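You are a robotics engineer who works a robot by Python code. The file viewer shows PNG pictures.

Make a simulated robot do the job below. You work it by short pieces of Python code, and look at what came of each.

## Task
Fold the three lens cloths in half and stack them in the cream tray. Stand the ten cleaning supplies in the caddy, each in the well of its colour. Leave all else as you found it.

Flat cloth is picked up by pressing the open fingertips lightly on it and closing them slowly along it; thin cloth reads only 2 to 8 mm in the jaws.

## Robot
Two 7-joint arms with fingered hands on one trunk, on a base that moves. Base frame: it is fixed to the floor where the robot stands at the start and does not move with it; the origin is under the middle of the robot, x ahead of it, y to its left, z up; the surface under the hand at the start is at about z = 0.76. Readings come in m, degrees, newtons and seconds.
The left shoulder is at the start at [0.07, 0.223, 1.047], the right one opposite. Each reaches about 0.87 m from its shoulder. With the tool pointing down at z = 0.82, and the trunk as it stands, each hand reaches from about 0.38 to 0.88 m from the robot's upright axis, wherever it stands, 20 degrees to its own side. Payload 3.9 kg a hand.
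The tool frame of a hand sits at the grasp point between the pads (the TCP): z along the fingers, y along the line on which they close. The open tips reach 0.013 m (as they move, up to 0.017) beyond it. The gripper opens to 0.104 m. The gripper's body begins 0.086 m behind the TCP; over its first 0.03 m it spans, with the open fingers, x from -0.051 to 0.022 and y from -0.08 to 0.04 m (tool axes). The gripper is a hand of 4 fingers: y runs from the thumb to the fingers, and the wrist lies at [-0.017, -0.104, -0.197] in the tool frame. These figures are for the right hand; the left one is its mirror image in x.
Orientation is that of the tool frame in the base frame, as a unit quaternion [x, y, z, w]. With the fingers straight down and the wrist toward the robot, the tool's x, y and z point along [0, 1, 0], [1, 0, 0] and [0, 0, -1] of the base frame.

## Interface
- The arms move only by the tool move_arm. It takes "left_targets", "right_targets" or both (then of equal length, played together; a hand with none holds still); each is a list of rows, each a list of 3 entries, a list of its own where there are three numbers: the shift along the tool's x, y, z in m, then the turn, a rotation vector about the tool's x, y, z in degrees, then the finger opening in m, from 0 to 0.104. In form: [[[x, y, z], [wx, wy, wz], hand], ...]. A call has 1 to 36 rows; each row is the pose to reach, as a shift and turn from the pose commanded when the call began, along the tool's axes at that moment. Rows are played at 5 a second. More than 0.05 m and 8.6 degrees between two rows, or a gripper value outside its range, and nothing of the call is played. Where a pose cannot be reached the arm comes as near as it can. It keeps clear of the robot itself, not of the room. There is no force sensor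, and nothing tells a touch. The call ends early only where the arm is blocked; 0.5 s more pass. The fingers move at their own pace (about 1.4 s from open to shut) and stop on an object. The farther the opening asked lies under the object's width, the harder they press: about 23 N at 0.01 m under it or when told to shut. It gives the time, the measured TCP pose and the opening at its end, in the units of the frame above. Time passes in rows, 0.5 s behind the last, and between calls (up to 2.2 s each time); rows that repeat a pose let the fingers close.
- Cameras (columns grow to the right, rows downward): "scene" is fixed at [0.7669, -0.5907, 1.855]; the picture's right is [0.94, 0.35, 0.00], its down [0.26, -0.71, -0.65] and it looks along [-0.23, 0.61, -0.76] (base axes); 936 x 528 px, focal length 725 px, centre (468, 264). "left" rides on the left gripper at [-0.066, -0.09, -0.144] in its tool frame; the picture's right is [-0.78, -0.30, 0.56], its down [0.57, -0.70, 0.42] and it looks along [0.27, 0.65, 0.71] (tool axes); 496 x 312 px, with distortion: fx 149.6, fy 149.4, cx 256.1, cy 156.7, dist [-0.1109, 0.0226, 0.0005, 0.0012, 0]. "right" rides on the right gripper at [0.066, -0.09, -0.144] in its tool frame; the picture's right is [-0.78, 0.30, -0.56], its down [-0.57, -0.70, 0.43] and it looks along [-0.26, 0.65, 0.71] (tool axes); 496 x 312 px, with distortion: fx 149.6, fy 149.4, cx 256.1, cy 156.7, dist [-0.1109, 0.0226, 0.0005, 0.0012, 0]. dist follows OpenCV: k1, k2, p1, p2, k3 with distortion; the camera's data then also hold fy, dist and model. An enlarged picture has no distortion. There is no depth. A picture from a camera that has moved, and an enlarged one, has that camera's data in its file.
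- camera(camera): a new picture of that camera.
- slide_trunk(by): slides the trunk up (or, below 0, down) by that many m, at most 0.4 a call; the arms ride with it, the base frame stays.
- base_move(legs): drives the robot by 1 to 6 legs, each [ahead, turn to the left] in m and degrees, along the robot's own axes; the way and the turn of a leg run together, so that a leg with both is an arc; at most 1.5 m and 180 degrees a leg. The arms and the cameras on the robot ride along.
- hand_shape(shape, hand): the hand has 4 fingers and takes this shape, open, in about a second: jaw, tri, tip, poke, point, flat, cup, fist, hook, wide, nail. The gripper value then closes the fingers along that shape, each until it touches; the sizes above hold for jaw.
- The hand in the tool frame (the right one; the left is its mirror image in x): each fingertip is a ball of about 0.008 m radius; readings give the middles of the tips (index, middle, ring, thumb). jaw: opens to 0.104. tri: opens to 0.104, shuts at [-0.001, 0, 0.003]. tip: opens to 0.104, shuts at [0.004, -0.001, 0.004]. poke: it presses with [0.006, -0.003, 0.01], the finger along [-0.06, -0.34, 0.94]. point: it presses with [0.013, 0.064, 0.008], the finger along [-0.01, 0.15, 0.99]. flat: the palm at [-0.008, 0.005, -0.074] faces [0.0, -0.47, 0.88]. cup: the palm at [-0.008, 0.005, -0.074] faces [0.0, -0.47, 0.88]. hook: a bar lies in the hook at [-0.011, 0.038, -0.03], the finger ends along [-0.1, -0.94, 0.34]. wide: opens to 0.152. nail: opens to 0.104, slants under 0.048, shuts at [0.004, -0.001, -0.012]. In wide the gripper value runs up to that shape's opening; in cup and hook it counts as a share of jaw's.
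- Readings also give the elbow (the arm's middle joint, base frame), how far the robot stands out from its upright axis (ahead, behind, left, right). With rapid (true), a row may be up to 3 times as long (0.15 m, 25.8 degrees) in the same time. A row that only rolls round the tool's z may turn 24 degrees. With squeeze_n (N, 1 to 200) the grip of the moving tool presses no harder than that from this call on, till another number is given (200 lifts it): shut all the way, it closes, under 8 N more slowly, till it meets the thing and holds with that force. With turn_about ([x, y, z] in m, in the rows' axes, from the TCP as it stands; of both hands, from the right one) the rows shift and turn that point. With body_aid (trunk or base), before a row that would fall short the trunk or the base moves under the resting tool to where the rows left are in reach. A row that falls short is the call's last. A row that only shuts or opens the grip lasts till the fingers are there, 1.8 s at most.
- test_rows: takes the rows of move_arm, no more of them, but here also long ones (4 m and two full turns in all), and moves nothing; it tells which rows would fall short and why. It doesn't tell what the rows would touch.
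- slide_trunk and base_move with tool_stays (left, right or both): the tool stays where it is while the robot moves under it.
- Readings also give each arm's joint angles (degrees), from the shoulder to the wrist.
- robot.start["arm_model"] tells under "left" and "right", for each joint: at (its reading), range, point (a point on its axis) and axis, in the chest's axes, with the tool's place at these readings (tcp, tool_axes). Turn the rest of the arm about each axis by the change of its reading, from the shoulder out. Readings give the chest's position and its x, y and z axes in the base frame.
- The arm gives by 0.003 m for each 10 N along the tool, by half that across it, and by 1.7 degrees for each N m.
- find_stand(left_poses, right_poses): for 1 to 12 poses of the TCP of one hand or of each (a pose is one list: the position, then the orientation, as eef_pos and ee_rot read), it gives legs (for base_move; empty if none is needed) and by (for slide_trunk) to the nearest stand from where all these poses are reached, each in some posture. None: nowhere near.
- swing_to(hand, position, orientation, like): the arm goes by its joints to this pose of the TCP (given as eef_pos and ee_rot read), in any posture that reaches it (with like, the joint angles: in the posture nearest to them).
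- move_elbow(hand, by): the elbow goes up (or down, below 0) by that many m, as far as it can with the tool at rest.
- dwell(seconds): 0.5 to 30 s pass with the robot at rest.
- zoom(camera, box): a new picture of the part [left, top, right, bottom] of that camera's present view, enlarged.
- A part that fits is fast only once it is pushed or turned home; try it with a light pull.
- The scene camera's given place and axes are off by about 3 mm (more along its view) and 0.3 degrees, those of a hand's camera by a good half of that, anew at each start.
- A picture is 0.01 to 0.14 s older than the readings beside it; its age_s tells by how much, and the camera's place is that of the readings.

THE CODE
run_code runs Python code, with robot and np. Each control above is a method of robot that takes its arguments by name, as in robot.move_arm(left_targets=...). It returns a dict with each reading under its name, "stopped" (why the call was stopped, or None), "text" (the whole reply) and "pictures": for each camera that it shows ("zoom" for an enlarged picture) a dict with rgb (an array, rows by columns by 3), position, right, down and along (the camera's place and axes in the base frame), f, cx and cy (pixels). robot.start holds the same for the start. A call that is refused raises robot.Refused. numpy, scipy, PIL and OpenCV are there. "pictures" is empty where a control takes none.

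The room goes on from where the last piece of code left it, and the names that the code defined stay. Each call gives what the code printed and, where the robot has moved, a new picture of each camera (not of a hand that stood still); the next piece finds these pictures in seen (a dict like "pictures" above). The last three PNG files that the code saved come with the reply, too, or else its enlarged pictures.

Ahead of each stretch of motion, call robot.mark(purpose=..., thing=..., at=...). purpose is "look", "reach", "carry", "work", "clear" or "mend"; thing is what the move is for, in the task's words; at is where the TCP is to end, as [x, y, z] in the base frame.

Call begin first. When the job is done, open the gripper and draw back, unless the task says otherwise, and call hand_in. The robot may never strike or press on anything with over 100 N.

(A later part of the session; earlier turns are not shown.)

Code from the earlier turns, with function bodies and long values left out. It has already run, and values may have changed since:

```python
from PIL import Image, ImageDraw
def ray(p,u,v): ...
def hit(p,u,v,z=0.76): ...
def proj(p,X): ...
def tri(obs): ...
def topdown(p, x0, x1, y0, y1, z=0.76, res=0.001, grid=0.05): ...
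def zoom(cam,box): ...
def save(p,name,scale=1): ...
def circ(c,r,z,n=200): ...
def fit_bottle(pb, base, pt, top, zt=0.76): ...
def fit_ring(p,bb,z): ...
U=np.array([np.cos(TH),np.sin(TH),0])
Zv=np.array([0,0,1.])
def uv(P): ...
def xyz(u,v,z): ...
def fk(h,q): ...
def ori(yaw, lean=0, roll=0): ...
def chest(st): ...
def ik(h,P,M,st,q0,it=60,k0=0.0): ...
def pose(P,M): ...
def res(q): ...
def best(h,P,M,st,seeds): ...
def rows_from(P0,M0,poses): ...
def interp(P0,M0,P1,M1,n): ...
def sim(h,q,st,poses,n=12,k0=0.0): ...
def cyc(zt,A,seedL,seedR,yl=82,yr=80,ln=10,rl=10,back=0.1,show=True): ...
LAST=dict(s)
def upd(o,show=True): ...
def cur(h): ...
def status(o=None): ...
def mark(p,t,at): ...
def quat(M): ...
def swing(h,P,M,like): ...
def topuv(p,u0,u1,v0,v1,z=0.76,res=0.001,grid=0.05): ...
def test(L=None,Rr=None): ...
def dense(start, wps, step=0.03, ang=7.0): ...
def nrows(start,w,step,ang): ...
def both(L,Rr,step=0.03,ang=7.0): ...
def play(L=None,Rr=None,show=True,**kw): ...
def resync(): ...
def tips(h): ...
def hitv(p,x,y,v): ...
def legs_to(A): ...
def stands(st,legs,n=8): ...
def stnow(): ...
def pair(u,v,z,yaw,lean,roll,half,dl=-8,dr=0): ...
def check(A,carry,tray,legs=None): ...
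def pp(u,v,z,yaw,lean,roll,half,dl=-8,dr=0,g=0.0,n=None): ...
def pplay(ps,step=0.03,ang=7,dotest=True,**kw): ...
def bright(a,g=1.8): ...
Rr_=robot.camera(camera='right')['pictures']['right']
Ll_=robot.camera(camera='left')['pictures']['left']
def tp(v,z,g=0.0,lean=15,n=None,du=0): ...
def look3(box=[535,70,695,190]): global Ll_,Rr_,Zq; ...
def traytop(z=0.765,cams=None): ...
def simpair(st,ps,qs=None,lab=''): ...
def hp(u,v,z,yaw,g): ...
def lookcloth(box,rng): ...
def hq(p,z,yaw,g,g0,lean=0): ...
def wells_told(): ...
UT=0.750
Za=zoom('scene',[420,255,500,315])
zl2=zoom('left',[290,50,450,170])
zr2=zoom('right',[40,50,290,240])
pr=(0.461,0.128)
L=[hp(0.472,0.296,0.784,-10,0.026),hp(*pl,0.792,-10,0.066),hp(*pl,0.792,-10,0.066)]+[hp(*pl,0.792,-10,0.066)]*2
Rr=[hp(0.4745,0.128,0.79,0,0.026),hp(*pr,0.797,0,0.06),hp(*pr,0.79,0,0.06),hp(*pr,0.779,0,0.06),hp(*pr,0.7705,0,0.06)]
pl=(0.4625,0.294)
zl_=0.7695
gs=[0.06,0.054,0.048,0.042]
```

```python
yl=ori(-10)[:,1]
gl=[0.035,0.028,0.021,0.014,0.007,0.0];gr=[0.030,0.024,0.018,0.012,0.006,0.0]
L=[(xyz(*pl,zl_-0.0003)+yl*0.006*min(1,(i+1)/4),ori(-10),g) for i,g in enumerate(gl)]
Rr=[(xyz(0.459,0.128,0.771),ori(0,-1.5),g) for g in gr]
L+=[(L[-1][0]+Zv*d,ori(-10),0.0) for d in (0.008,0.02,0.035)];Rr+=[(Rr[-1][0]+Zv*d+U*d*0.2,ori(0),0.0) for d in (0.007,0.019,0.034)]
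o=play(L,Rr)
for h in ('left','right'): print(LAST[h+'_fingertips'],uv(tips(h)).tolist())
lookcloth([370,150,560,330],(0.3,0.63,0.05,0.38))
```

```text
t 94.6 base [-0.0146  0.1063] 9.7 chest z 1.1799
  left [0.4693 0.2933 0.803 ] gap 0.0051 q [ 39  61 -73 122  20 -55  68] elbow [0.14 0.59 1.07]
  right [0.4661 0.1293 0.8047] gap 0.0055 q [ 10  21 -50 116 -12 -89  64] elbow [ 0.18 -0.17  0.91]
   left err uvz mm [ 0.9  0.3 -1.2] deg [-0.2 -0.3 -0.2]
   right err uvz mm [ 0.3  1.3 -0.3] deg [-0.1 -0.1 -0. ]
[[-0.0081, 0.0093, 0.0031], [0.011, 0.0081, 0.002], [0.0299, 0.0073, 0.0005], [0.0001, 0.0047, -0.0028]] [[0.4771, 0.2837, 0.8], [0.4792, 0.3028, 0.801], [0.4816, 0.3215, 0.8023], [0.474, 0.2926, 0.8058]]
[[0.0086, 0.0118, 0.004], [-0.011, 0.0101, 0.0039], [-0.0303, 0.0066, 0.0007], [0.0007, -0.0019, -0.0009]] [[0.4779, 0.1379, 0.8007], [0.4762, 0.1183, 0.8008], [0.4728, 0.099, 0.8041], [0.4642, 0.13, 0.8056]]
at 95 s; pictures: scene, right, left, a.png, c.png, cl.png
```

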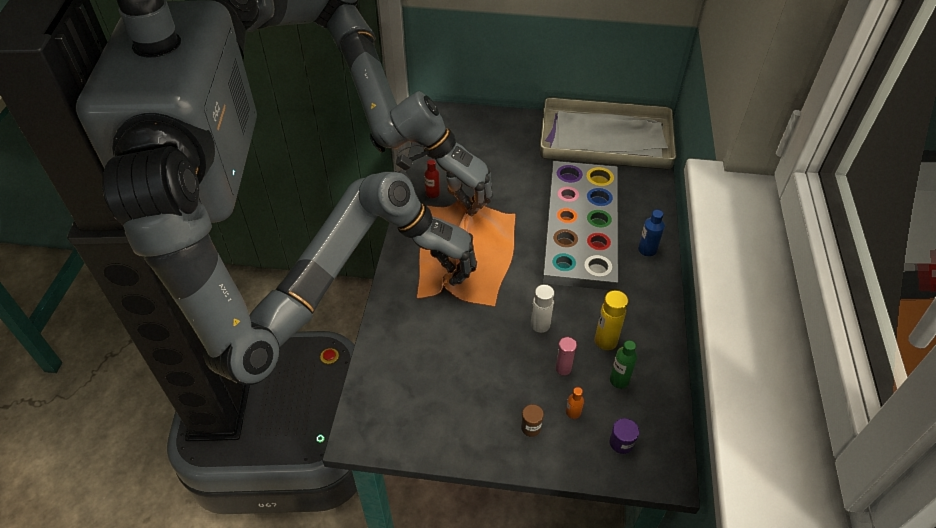

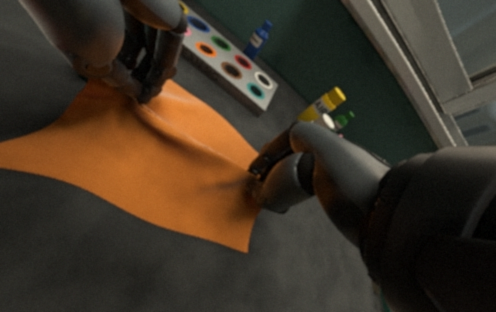

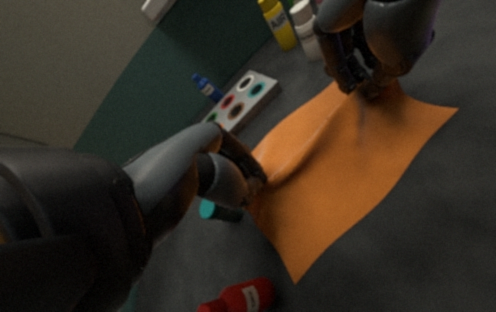

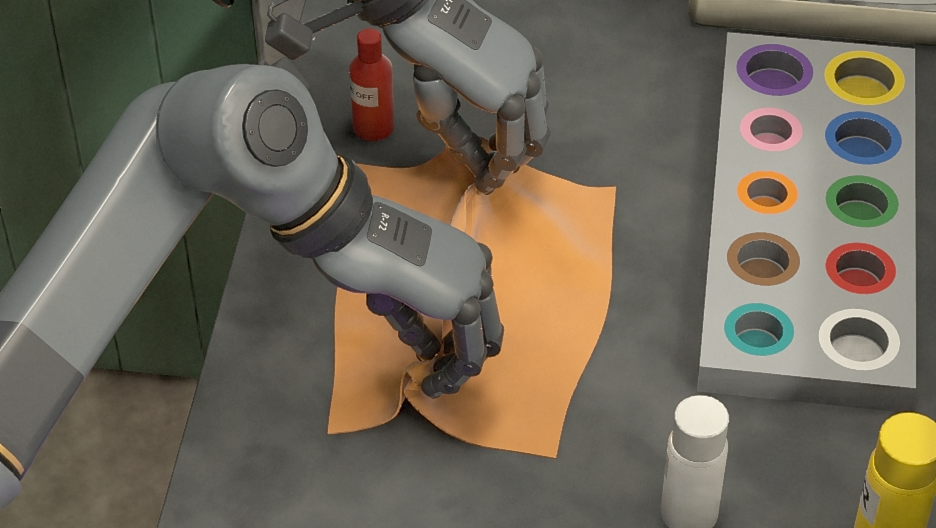

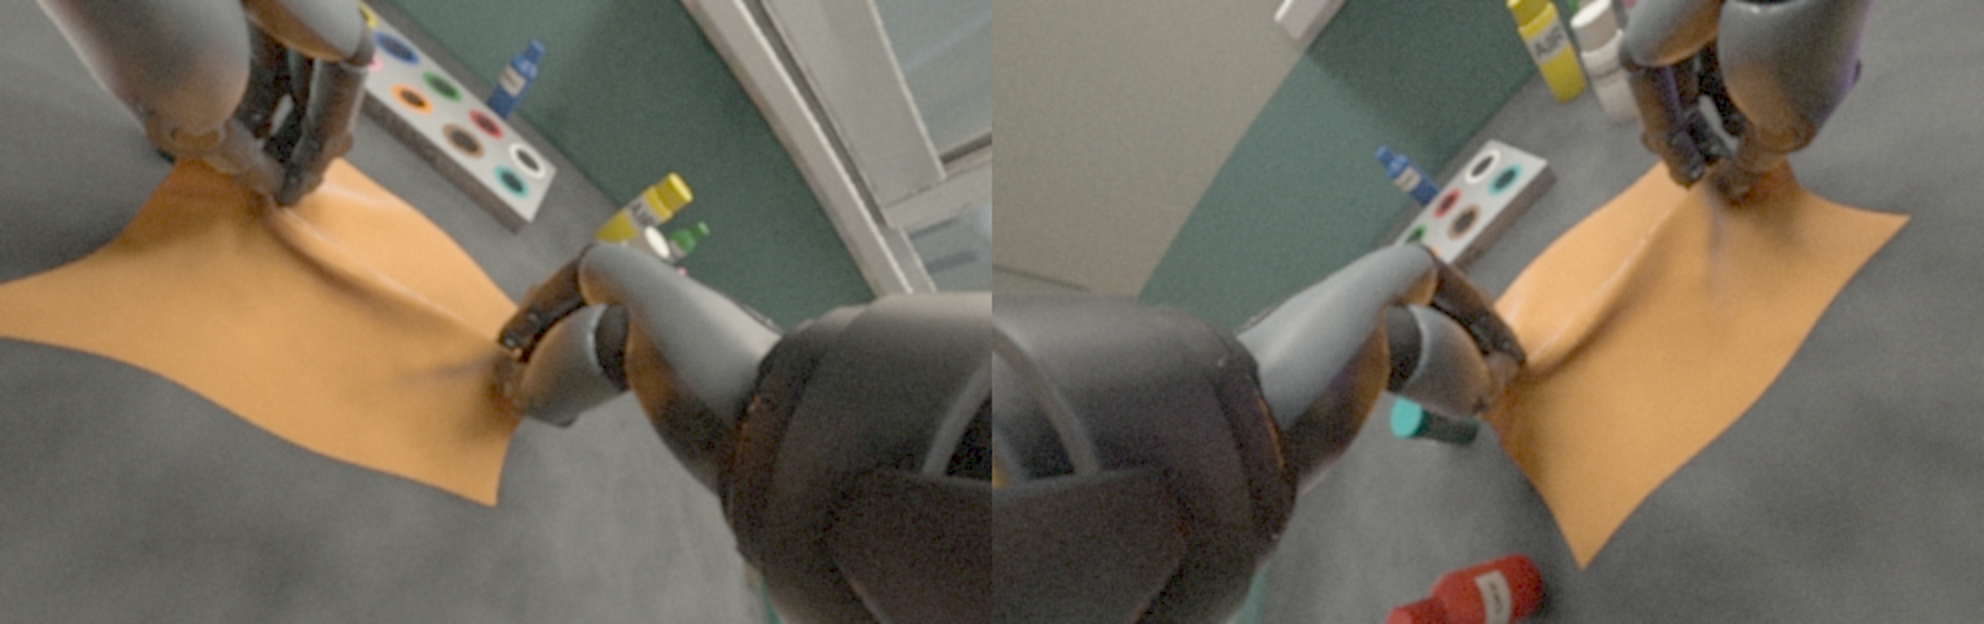

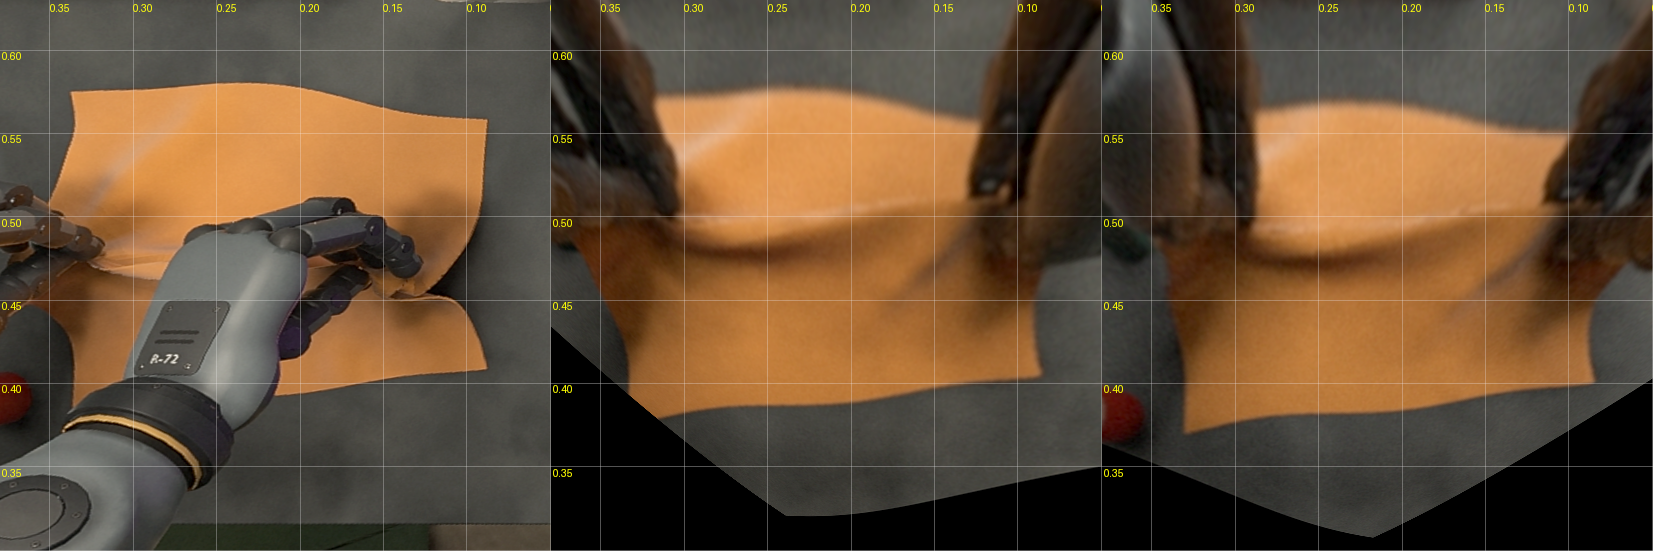

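```python
HF=0.0835
ps=[pp(0.468,0.21,0.85,0,3,0,HF,-10,0,n=3),pp(0.475,0.20,0.92,3,8,3,HF,-10,0,n=3),pp(0.52,0.15,0.99,18,16,7,HF,-10,-2,n=4),pp(0.60,0.055,1.005,40,21,10,HF,-11,-5,n=5)]
qs=simpair(stnow(),ps)
A=(0.162,0.198,46);legs=legs_to(A);print(legs);legs=[[0.2,36.5]];SS=stands(stnow(),legs);print(SS[-1])
for i,h in enumerate(('left','right')):
    p,m,pts,_=fk(h,qs[i]);T=np.array([[uv(chest(S)[1]@x+chest(S)[0]) for x in (p,pts[3])] for S in SS]);print(h,T[:,0].round(2).tolist(),T[-1,1])
simpair(SS[-1],[tp(0.475,0.905),tp(0.65,0.795)],qs,lab='tray');
o=pplay(ps)
look3([440,130,680,340])
```

```text
left 0.0 [ 41  65 -70 128  21 -56  68] elb [0.14 0.59 1.09] maxv 0.59 minz 1.08
 left 0.0 [ 42  69 -64 135  24 -60  73] elb [0.13 0.6  1.12] maxv 0.6 minz 1.1
 left 0.0 [ 50  55 -64 135  15 -82  88] elb [0.19 0.56 1.09] maxv 0.6 minz 1.09
 left 0.0 [  64   22  -72  109    8 -106  104] elb [0.29 0.41 1.07] maxv 0.55 minz 1.07
 right 0.0 [ 12  21 -48 121 -13 -94  62] elb [ 0.19 -0.17  0.91] maxv -0.17 minz 0.91
 right 0.0 [  18   22  -46  127  -12 -100   56] elb [ 0.22 -0.16  0.92] maxv -0.16 minz 0.91
 right 0.0 [ 21  32 -33 131   1 -89  41] elb [ 0.24 -0.21  0.95] maxv -0.17 minz 0.93
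 right 0.0 [ 20  44 -15 118  32 -62  13] elb [ 0.25 -0.27  0.99] maxv -0.22 minz 0.96
[[0.0, -0.8185784019775006], [0.20251144088994208, 37.1185784019775]]
(np.float64(0.15914499494328369), np.float64(0.19848745600546958), 46.2, 1.1799)
left [[0.57, 0.17, 1.0], [0.59, 0.22, 1.0], [0.6, 0.27, 1.0], [0.61, 0.33, 1.0], [0.61, 0.38, 1.0], [0.61, 0.43, 1.0], [0.61, 0.49, 1.0], [0.6, 0.54, 1.0]] [0.2224 0.6267 1.0745]
right [[0.69, 0.05, 1.0], [0.71, 0.11, 1.0], [0.73, 0.17, 1.0], [0.75, 0.24, 1.0], [0.76, 0.3, 1.0], [0.77, 0.37, 1.0], [0.77, 0.44, 1.0], [0.76, 0.5, 1.0]] [0.5911 0.054  0.9943]
tray left 0.0 [  63   -2  -77   77    9 -103  119] elb [0.29 0.53 1.05] maxv 0.62 minz 1.05
tray left 0.0 [ 59  10 -82  61   8 -75 119] elb [0.25 0.57 1.03] maxv 0.57 minz 1.03
tray right 0.0 [ 20  49 -17 101  53 -49 -13] elb [0.6  0.04 1.01] maxv 0.05 minz 1.0
tray right 0.0 [ 46  23 -33  51  48 -32 -20] elb [0.58 0.23 1.02] maxv 0.23 minz 1.0
t 98.9 base [-0.0146  0.1063] 9.8 chest z 1.1801
  left [0.547  0.12   1.0042] gap 0.002 q [  63   22  -72  109    7 -106  104] elbow [0.3  0.41 1.07]
  right [ 0.6551 -0.0086  1.0033] gap 0.0035 q [ 20  45 -15 118  32 -62  14] elbow [ 0.25 -0.27  1.  ]
   left err uvz mm [ 0.7  1.  -0.8] deg [-0.2  0.2 -0. ]
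   right err uvz mm [ 1.4  0.3 -1.7] deg [ 0.2 -0.   0. ]
at 100 s; pictures: scene, right, left, a.png, c.png
```

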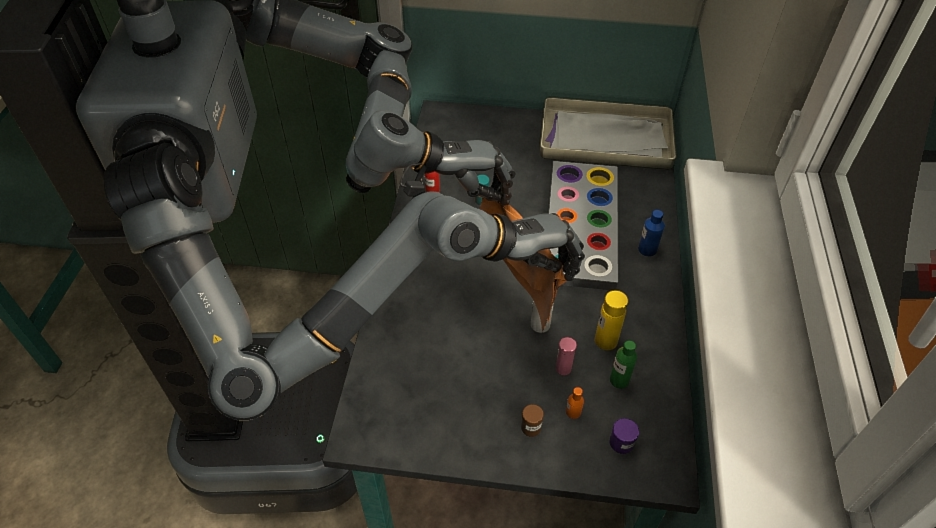

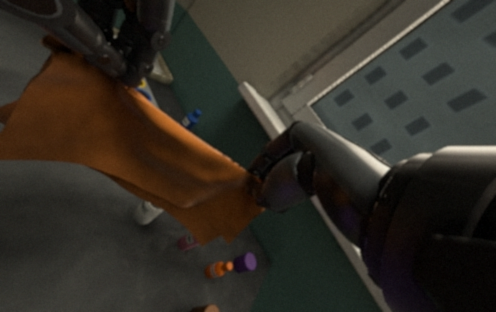

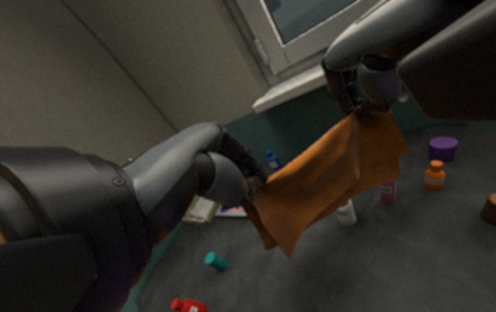

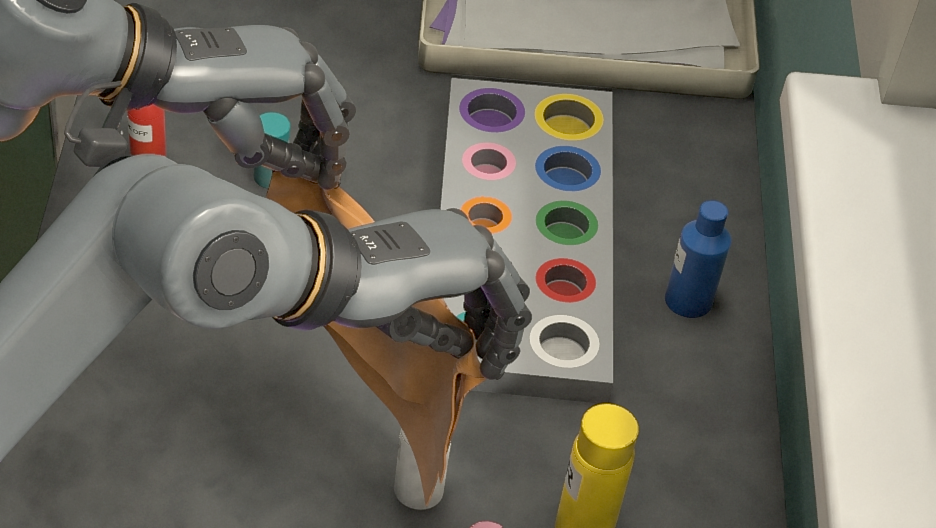

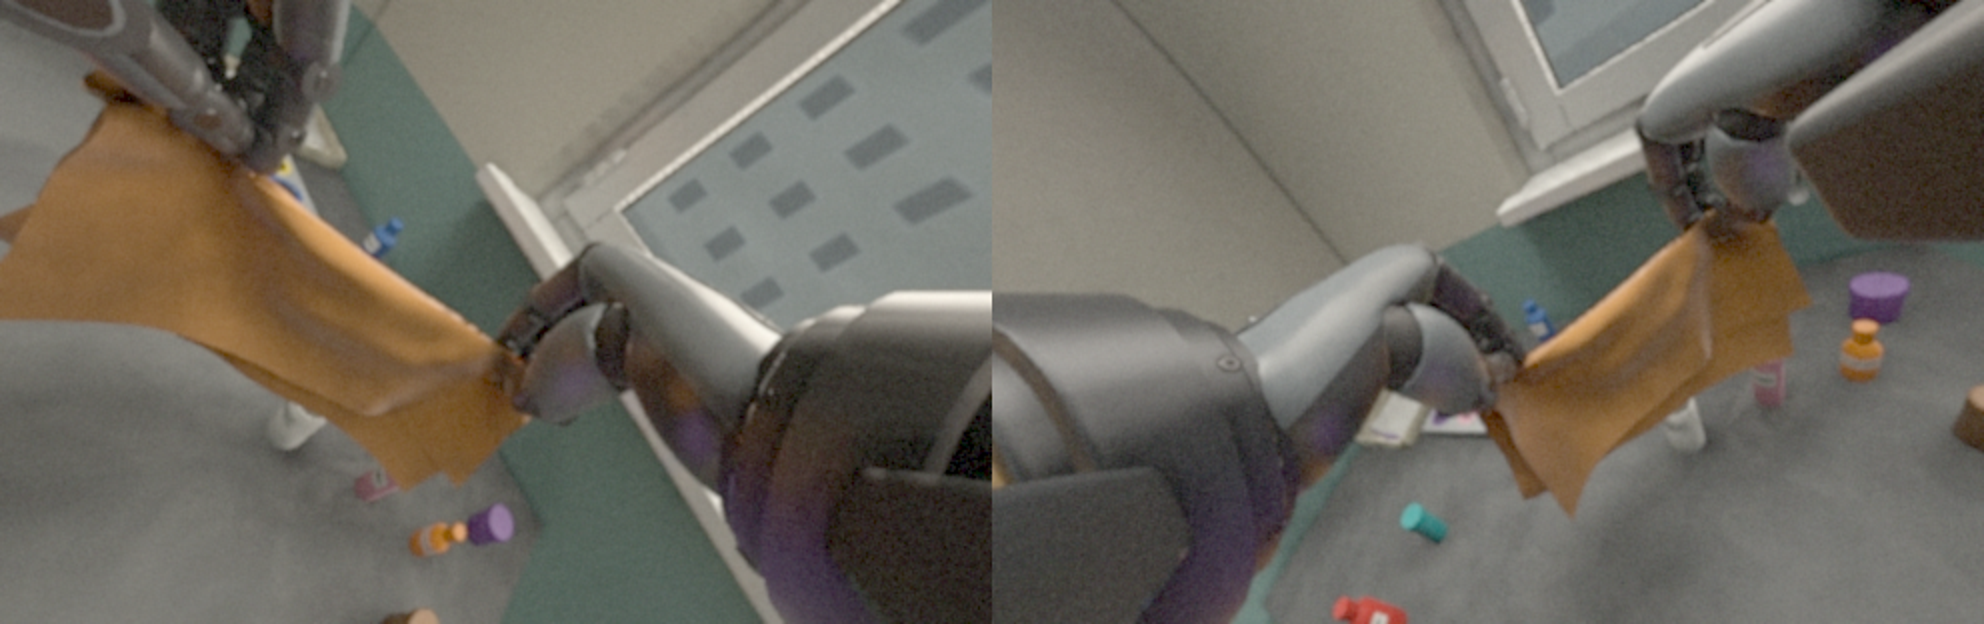

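```python
mark('carry','orange lens cloth',xyz(UT+HF,0.64,0.79))
o=upd(robot.base_move(legs=[[0.2,36.0]]));resync()
HF=0.085
o=pplay([tp(0.475,0.905)],step=0.025)
look3([535,70,695,210])
Image.fromarray(bright(np.hstack([np.array(topuv(p,0.58,0.93,0.3,0.73,z=0.785,res=0.0007)) for p in (Rr_,Ll_)]),1.7)).save('cl.png')
```

```text
t 102.4 base [0.1628 0.1981] 45.8 chest z 1.1799
  left [0.6078 0.5385 1.0029] gap 0.002 q [  63   22  -72  109    7 -106  104] elbow [0.23 0.63 1.07]
  right [0.7703 0.4976 1.002 ] gap 0.0035 q [ 20  45 -15 118  32 -62  14] elbow [0.59 0.05 0.99]
t 104.5 base [0.1627 0.1982] 45.9 chest z 1.1801
  left [0.6652 0.4732 0.9057] gap 0.002 q [  62   -1  -77   80    8 -105  119] elbow [0.29 0.53 1.04]
  right [0.836  0.4745 0.9054] gap 0.0035 q [ 20  50 -17 101  52 -49 -12] elbow [0.6  0.03 1.01]
   left err uvz mm [ 0.2 -1.8  0.7] deg [ 0.1 -0.   0. ]
   right err uvz mm [ 1.  -0.5  0.4] deg [-0.2  0.1  0. ]
at 105 s; pictures: scene, right, left, a.png, c.png, cl.png
```

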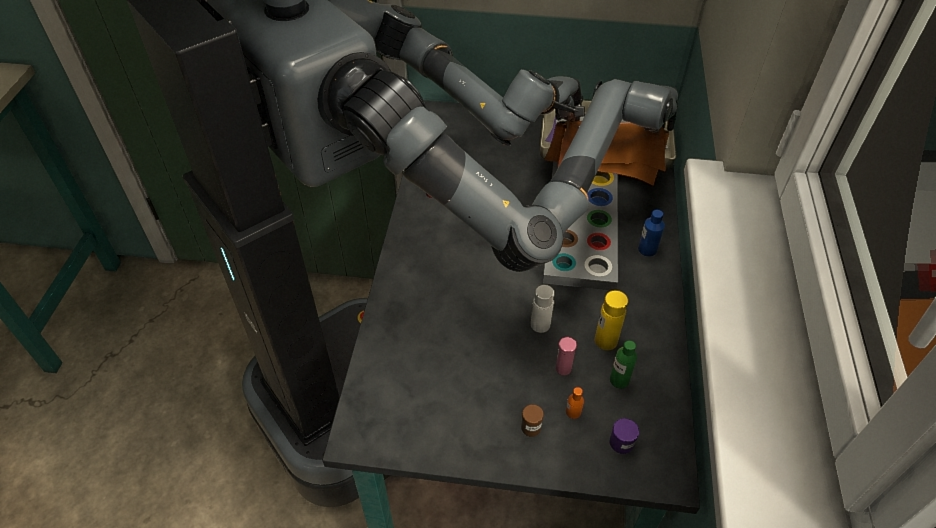

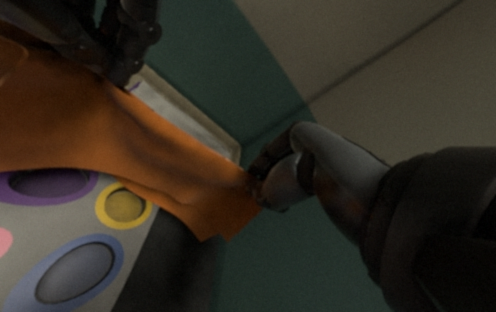

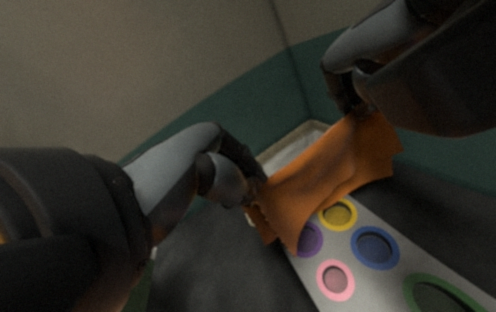

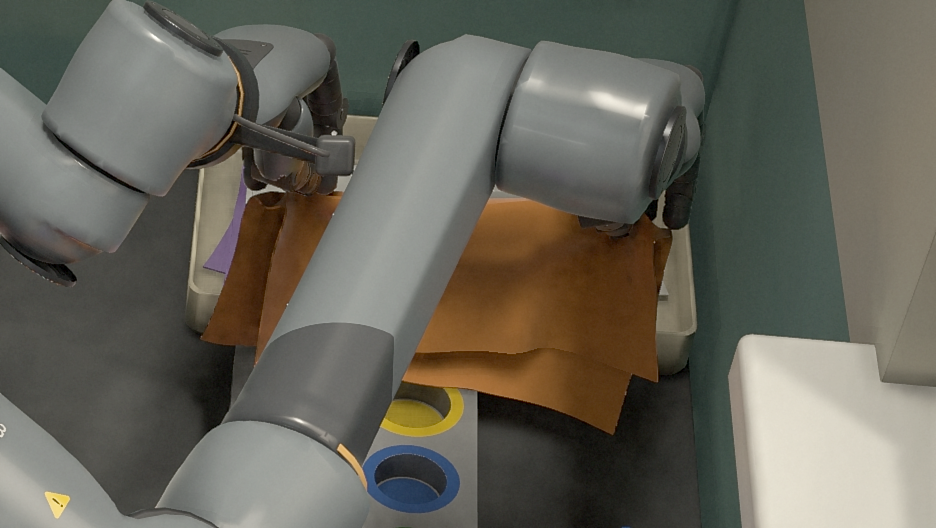

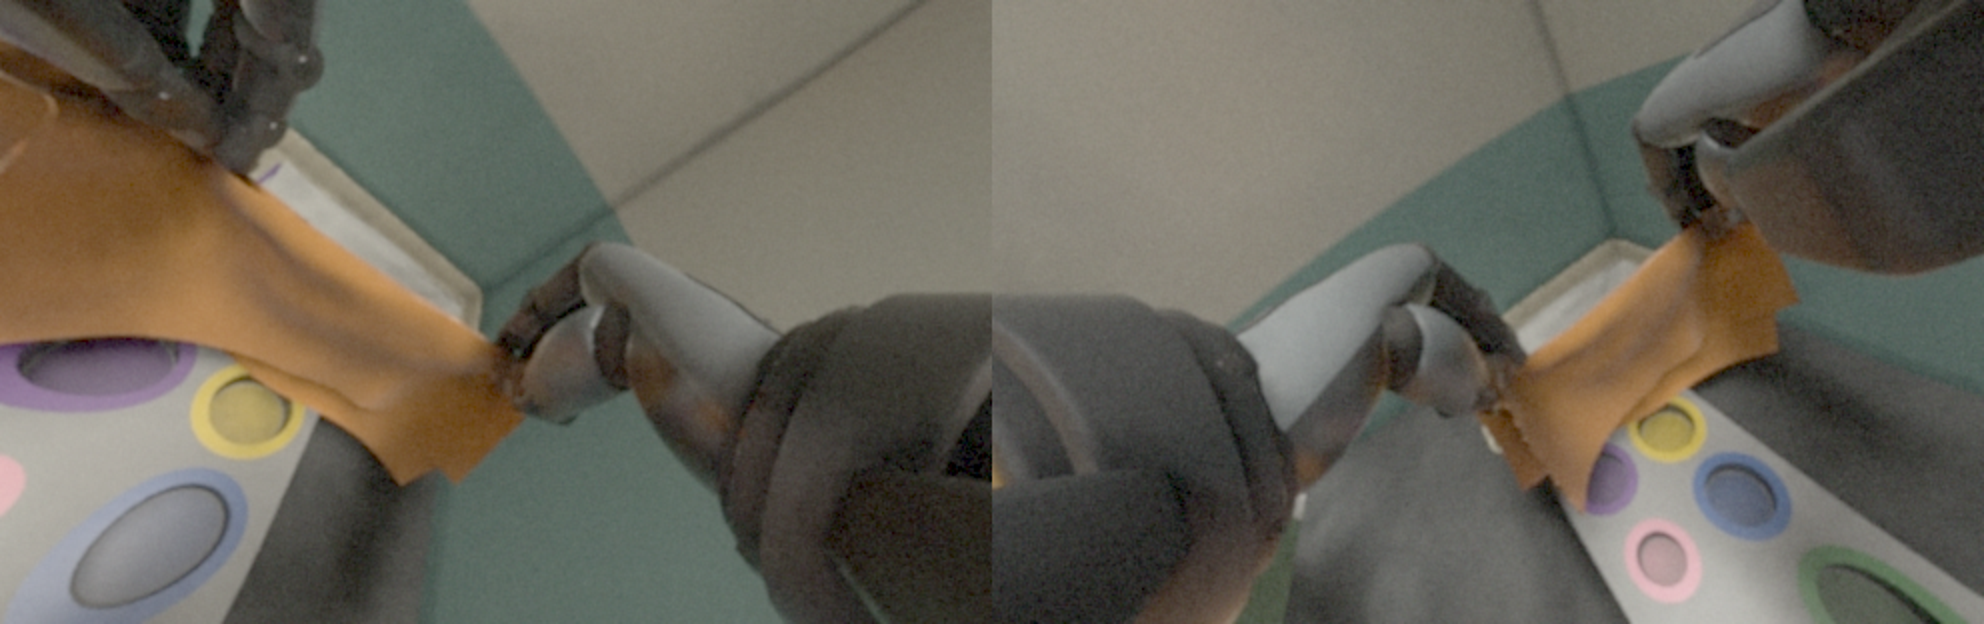

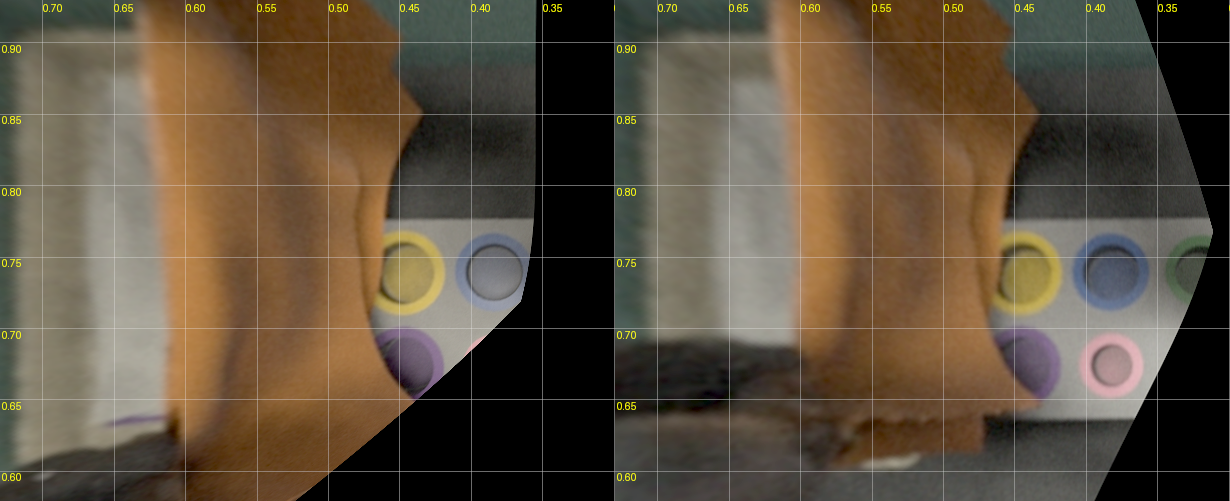

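```python
UT=0.752
o=pplay([tp(0.51,0.892),tp(0.56,0.875),tp(0.605,0.853),tp(0.638,0.823),tp(0.65,0.797)],step=0.016)
look3();traytop(0.771)
```

```text
t 109.9 base [0.1628 0.1981] 45.9 chest z 1.1804
  left [0.6669 0.6497 0.7977] gap 0.002 q [ 57  11 -80  64   6 -76 118] elbow [0.25 0.58 1.03]
  right [0.8372 0.65   0.7993] gap 0.0035 q [ 46  23 -34  52  47 -32 -19] elbow [0.59 0.22 1.02]
   left err uvz mm [-0.1 -0.3  0.7] deg [ 0.1 -0.2  0.1]
   right err uvz mm [ 0.2 -0.   2.3] deg [-0.2 -0.   0.1]
at 110 s; pictures: scene, right, left, a.png, c.png, cl.png
```

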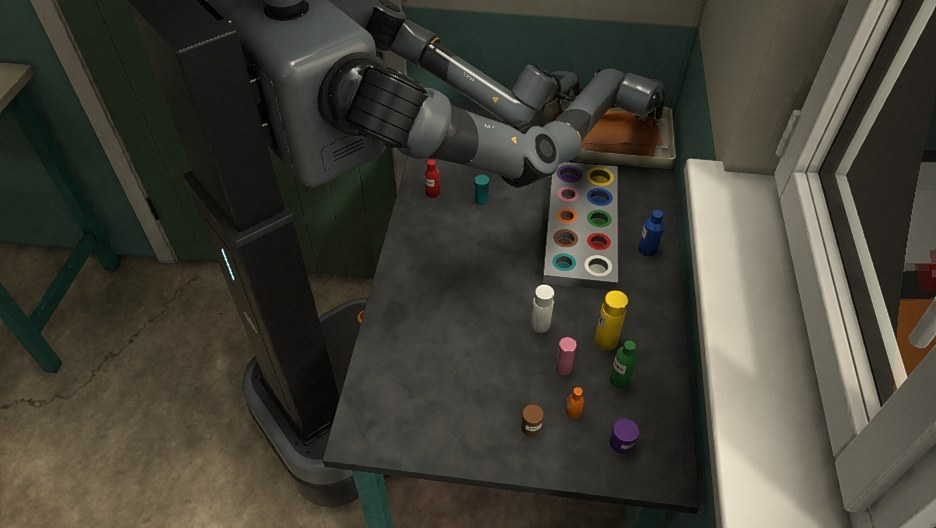

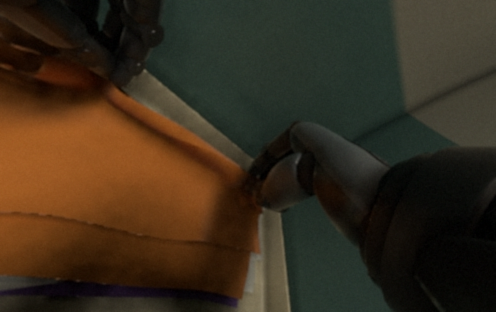

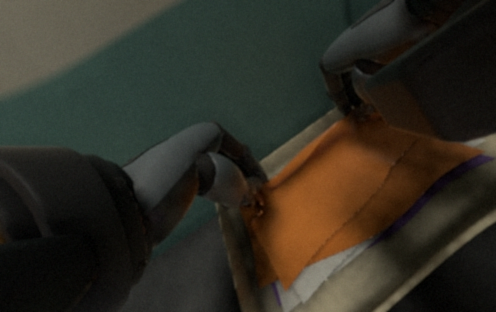

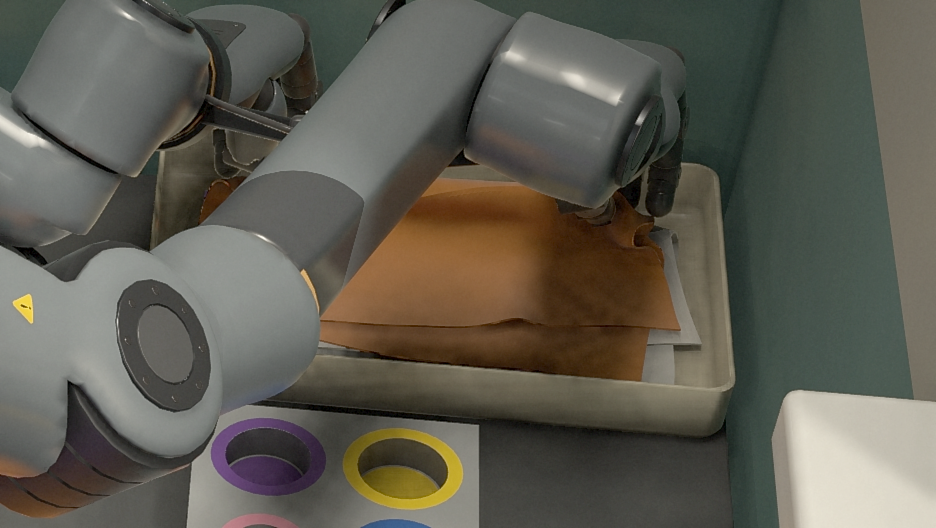

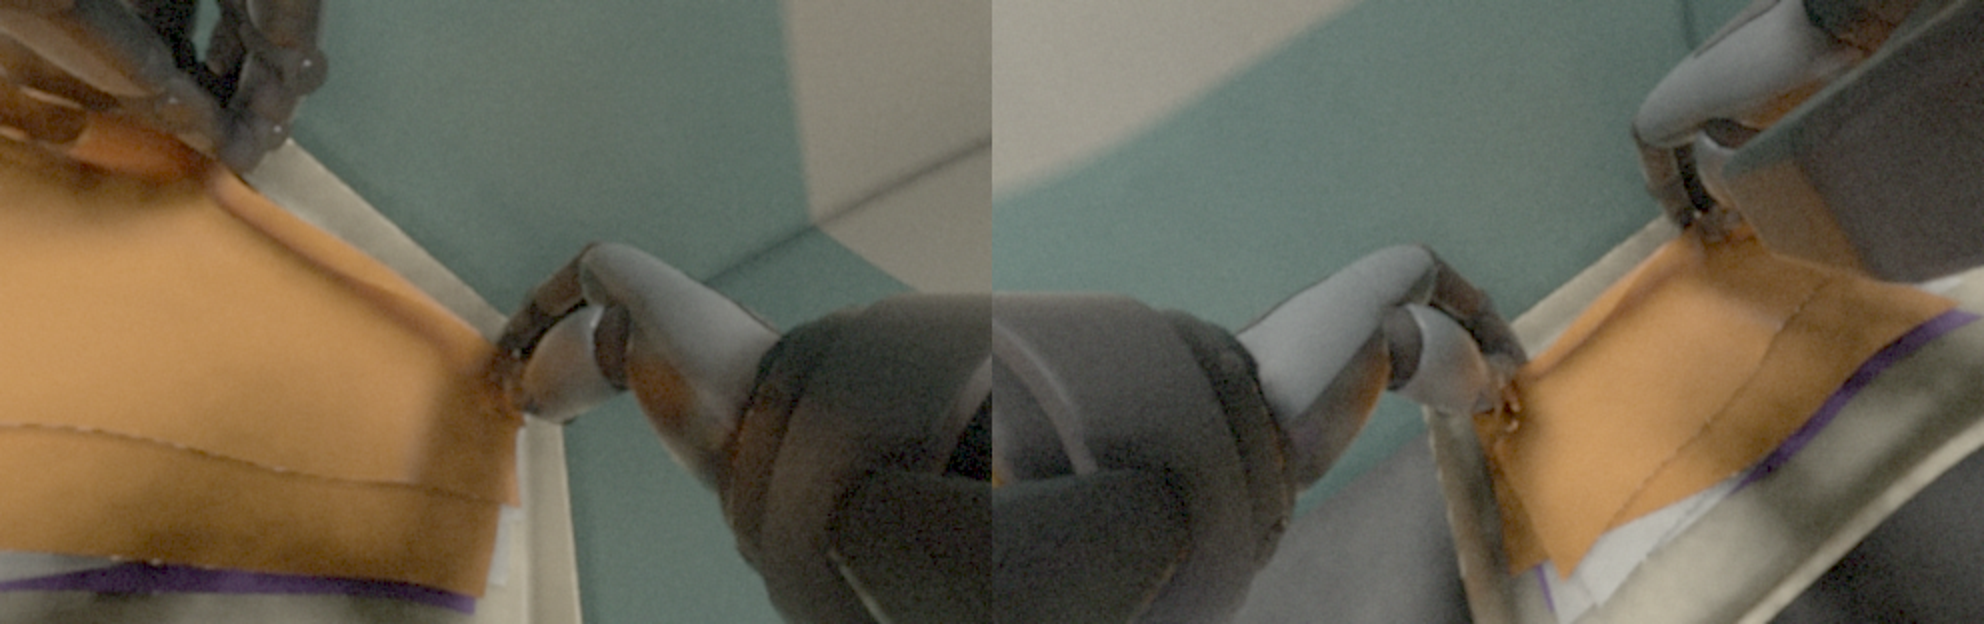

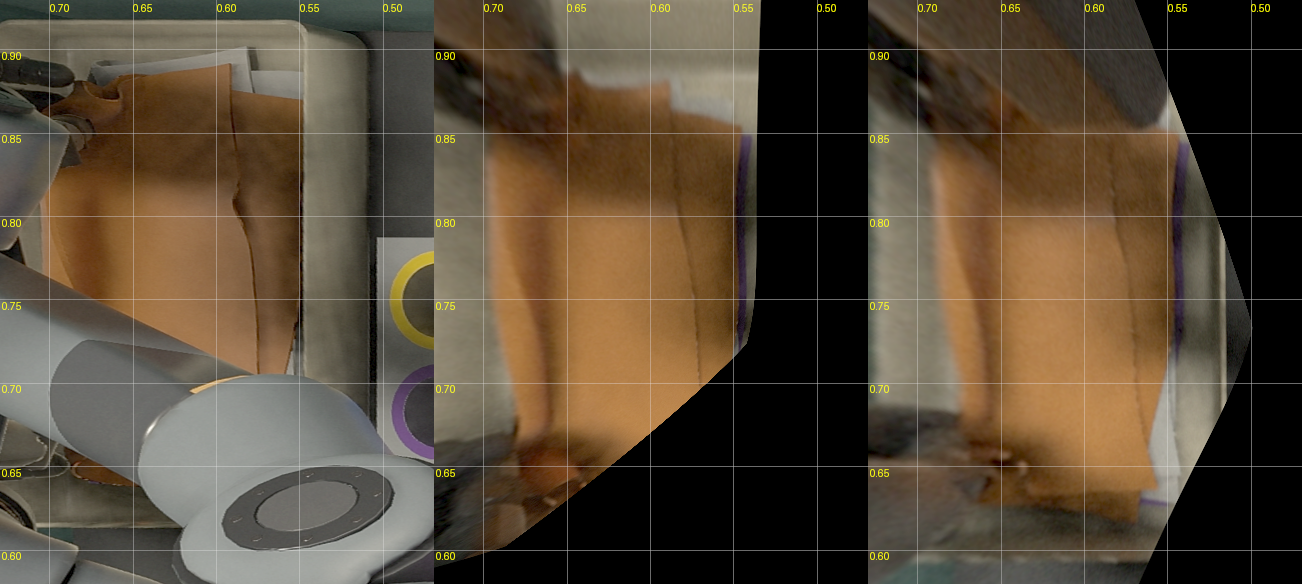

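```python
mark('clear','orange lens cloth',xyz(UT+HF,0.62,0.85))
o=pplay([tp(0.648,0.789,0,14,1),tp(0.646,0.789,0.03,14,1),tp(0.646,0.806,0.03,14,2),tp(0.638,0.835,0.03,15,2),tp(0.62,0.85,0.03,15,1)])
look3();traytop(0.773)
```

```text
t 112.5 base [0.1628 0.1981] 45.9 chest z 1.18
  left [0.6671 0.6182 0.8503] gap 0.0296 q [ 59  12 -77  74   8 -86 116] elbow [0.25 0.59 1.04]
  right [0.8376 0.6183 0.8515] gap 0.0324 q [ 41  30 -30  70  44 -41 -13] elbow [0.6  0.18 1.01]
   left err uvz mm [ 0.1 -1.8  0.3] deg [ 0.1 -0.1  0.1]
   right err uvz mm [ 0.6 -1.7  1.5] deg [0.  0.1 0.1]
at 113 s; pictures: scene, right, left, a.png, c.png, cl.png
```

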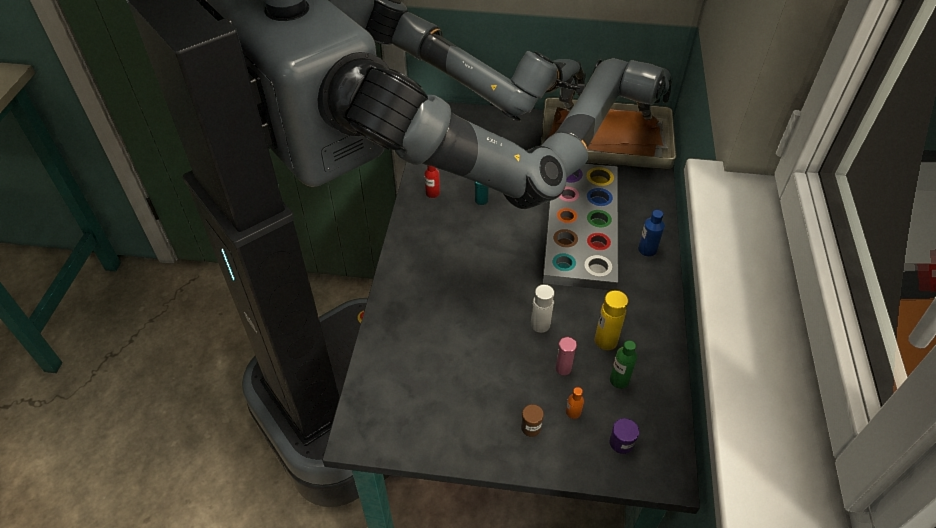

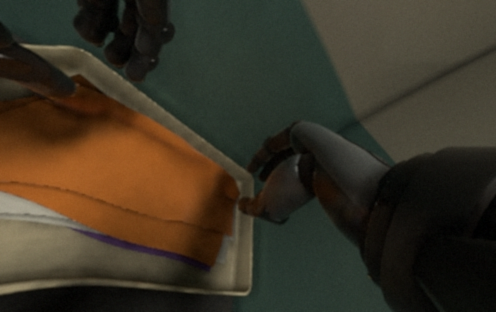

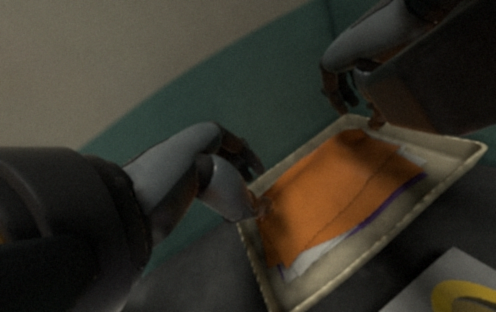

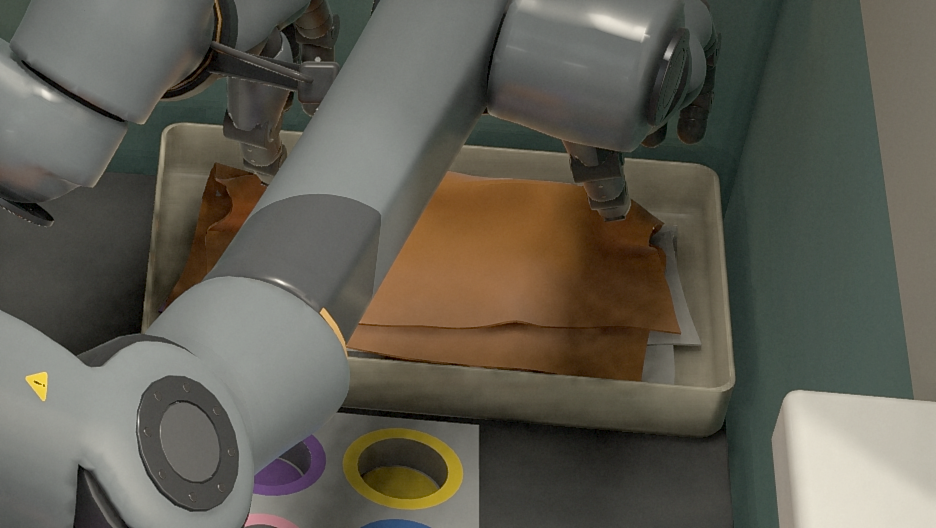

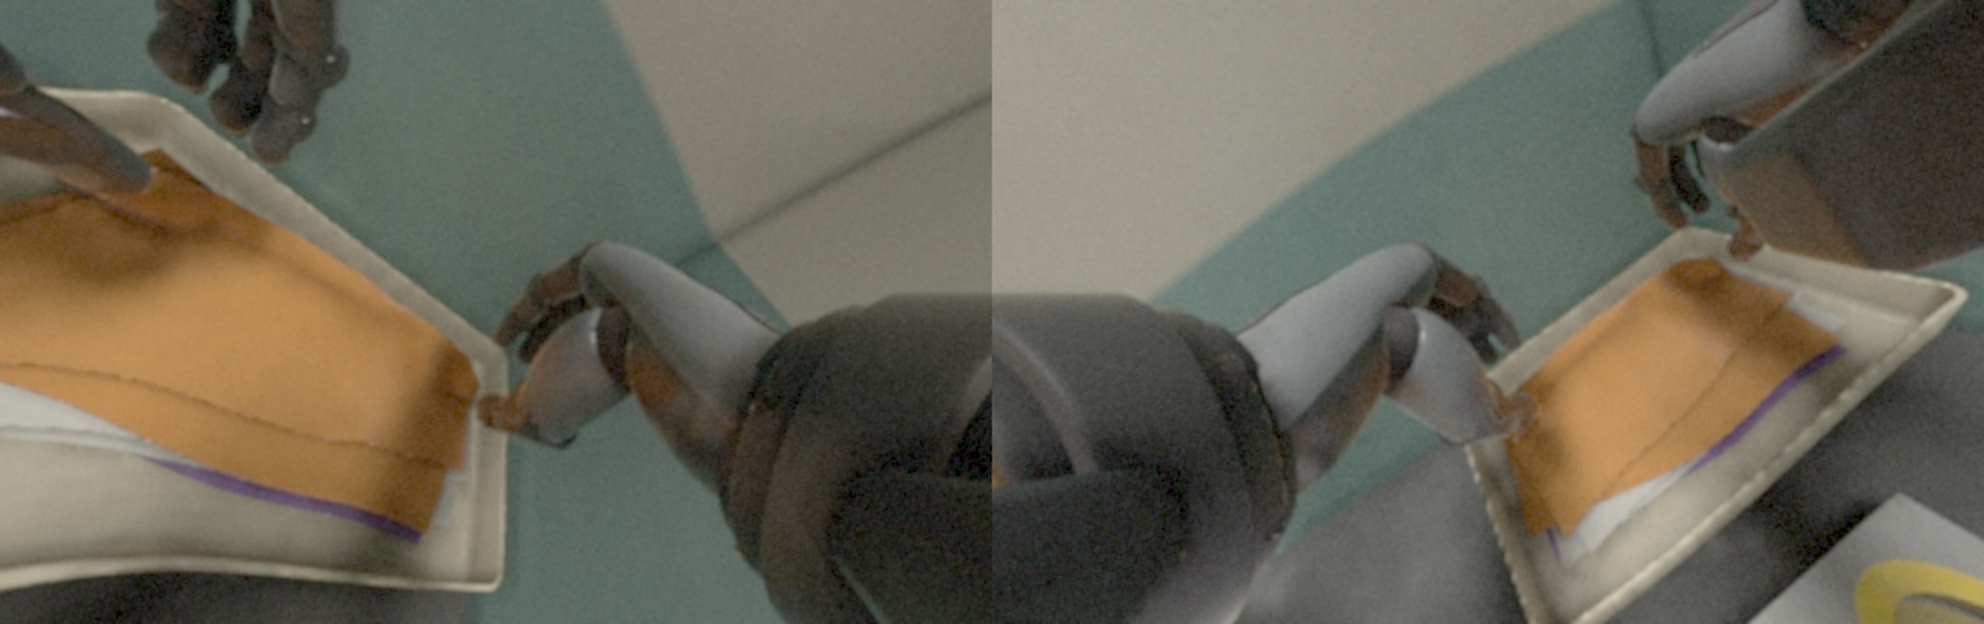

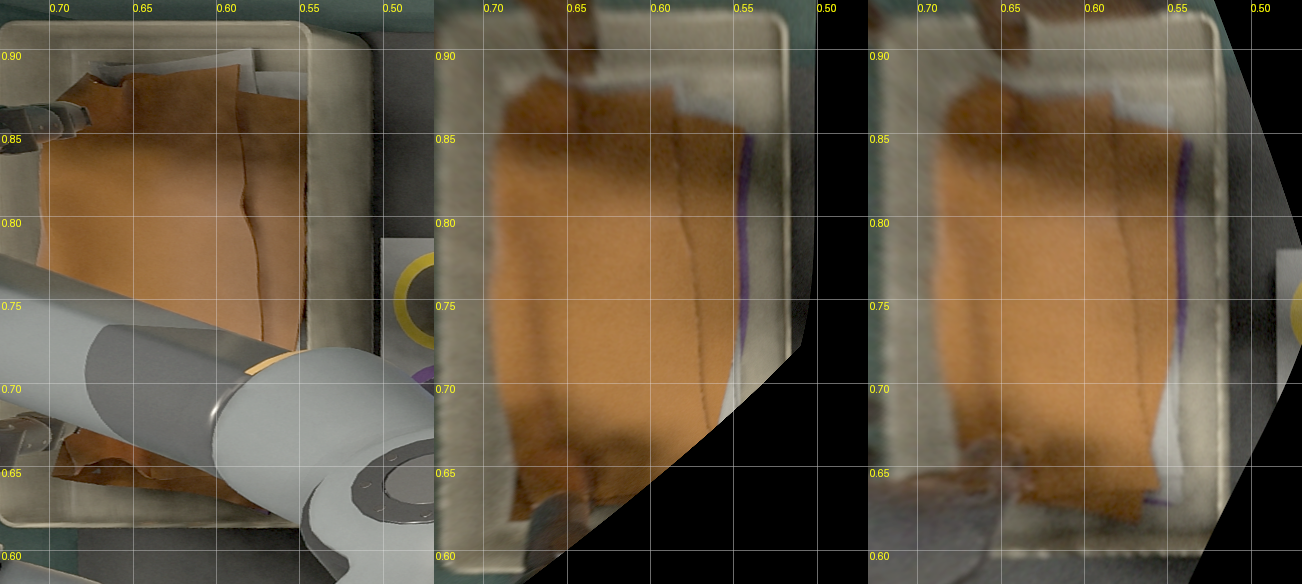

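```python
zr2=zoom('right',[170,160,290,290]);zl2=zoom('left',[330,100,450,210])
save(bright(np.hstack([zr2['rgb'],zl2['rgb']]),2),'c.png',2)
Zt=zoom('scene',[600,100,690,170]);save(bright(Zt['rgb'],1.6),'a.png')
test(None,[(xyz(0.85,0.605,0.78),ori(80,8,10),0.0),(xyz(0.835,0.565,0.78),ori(80,8,10),0.0)])
```

```text
reach ok: every row is in reach
right fingertips at the last pose, as now bent (base frame): [[0.679, 0.758, 0.78], [0.699, 0.759,
at 113 s; pictures: scene, c.png, a.png
```

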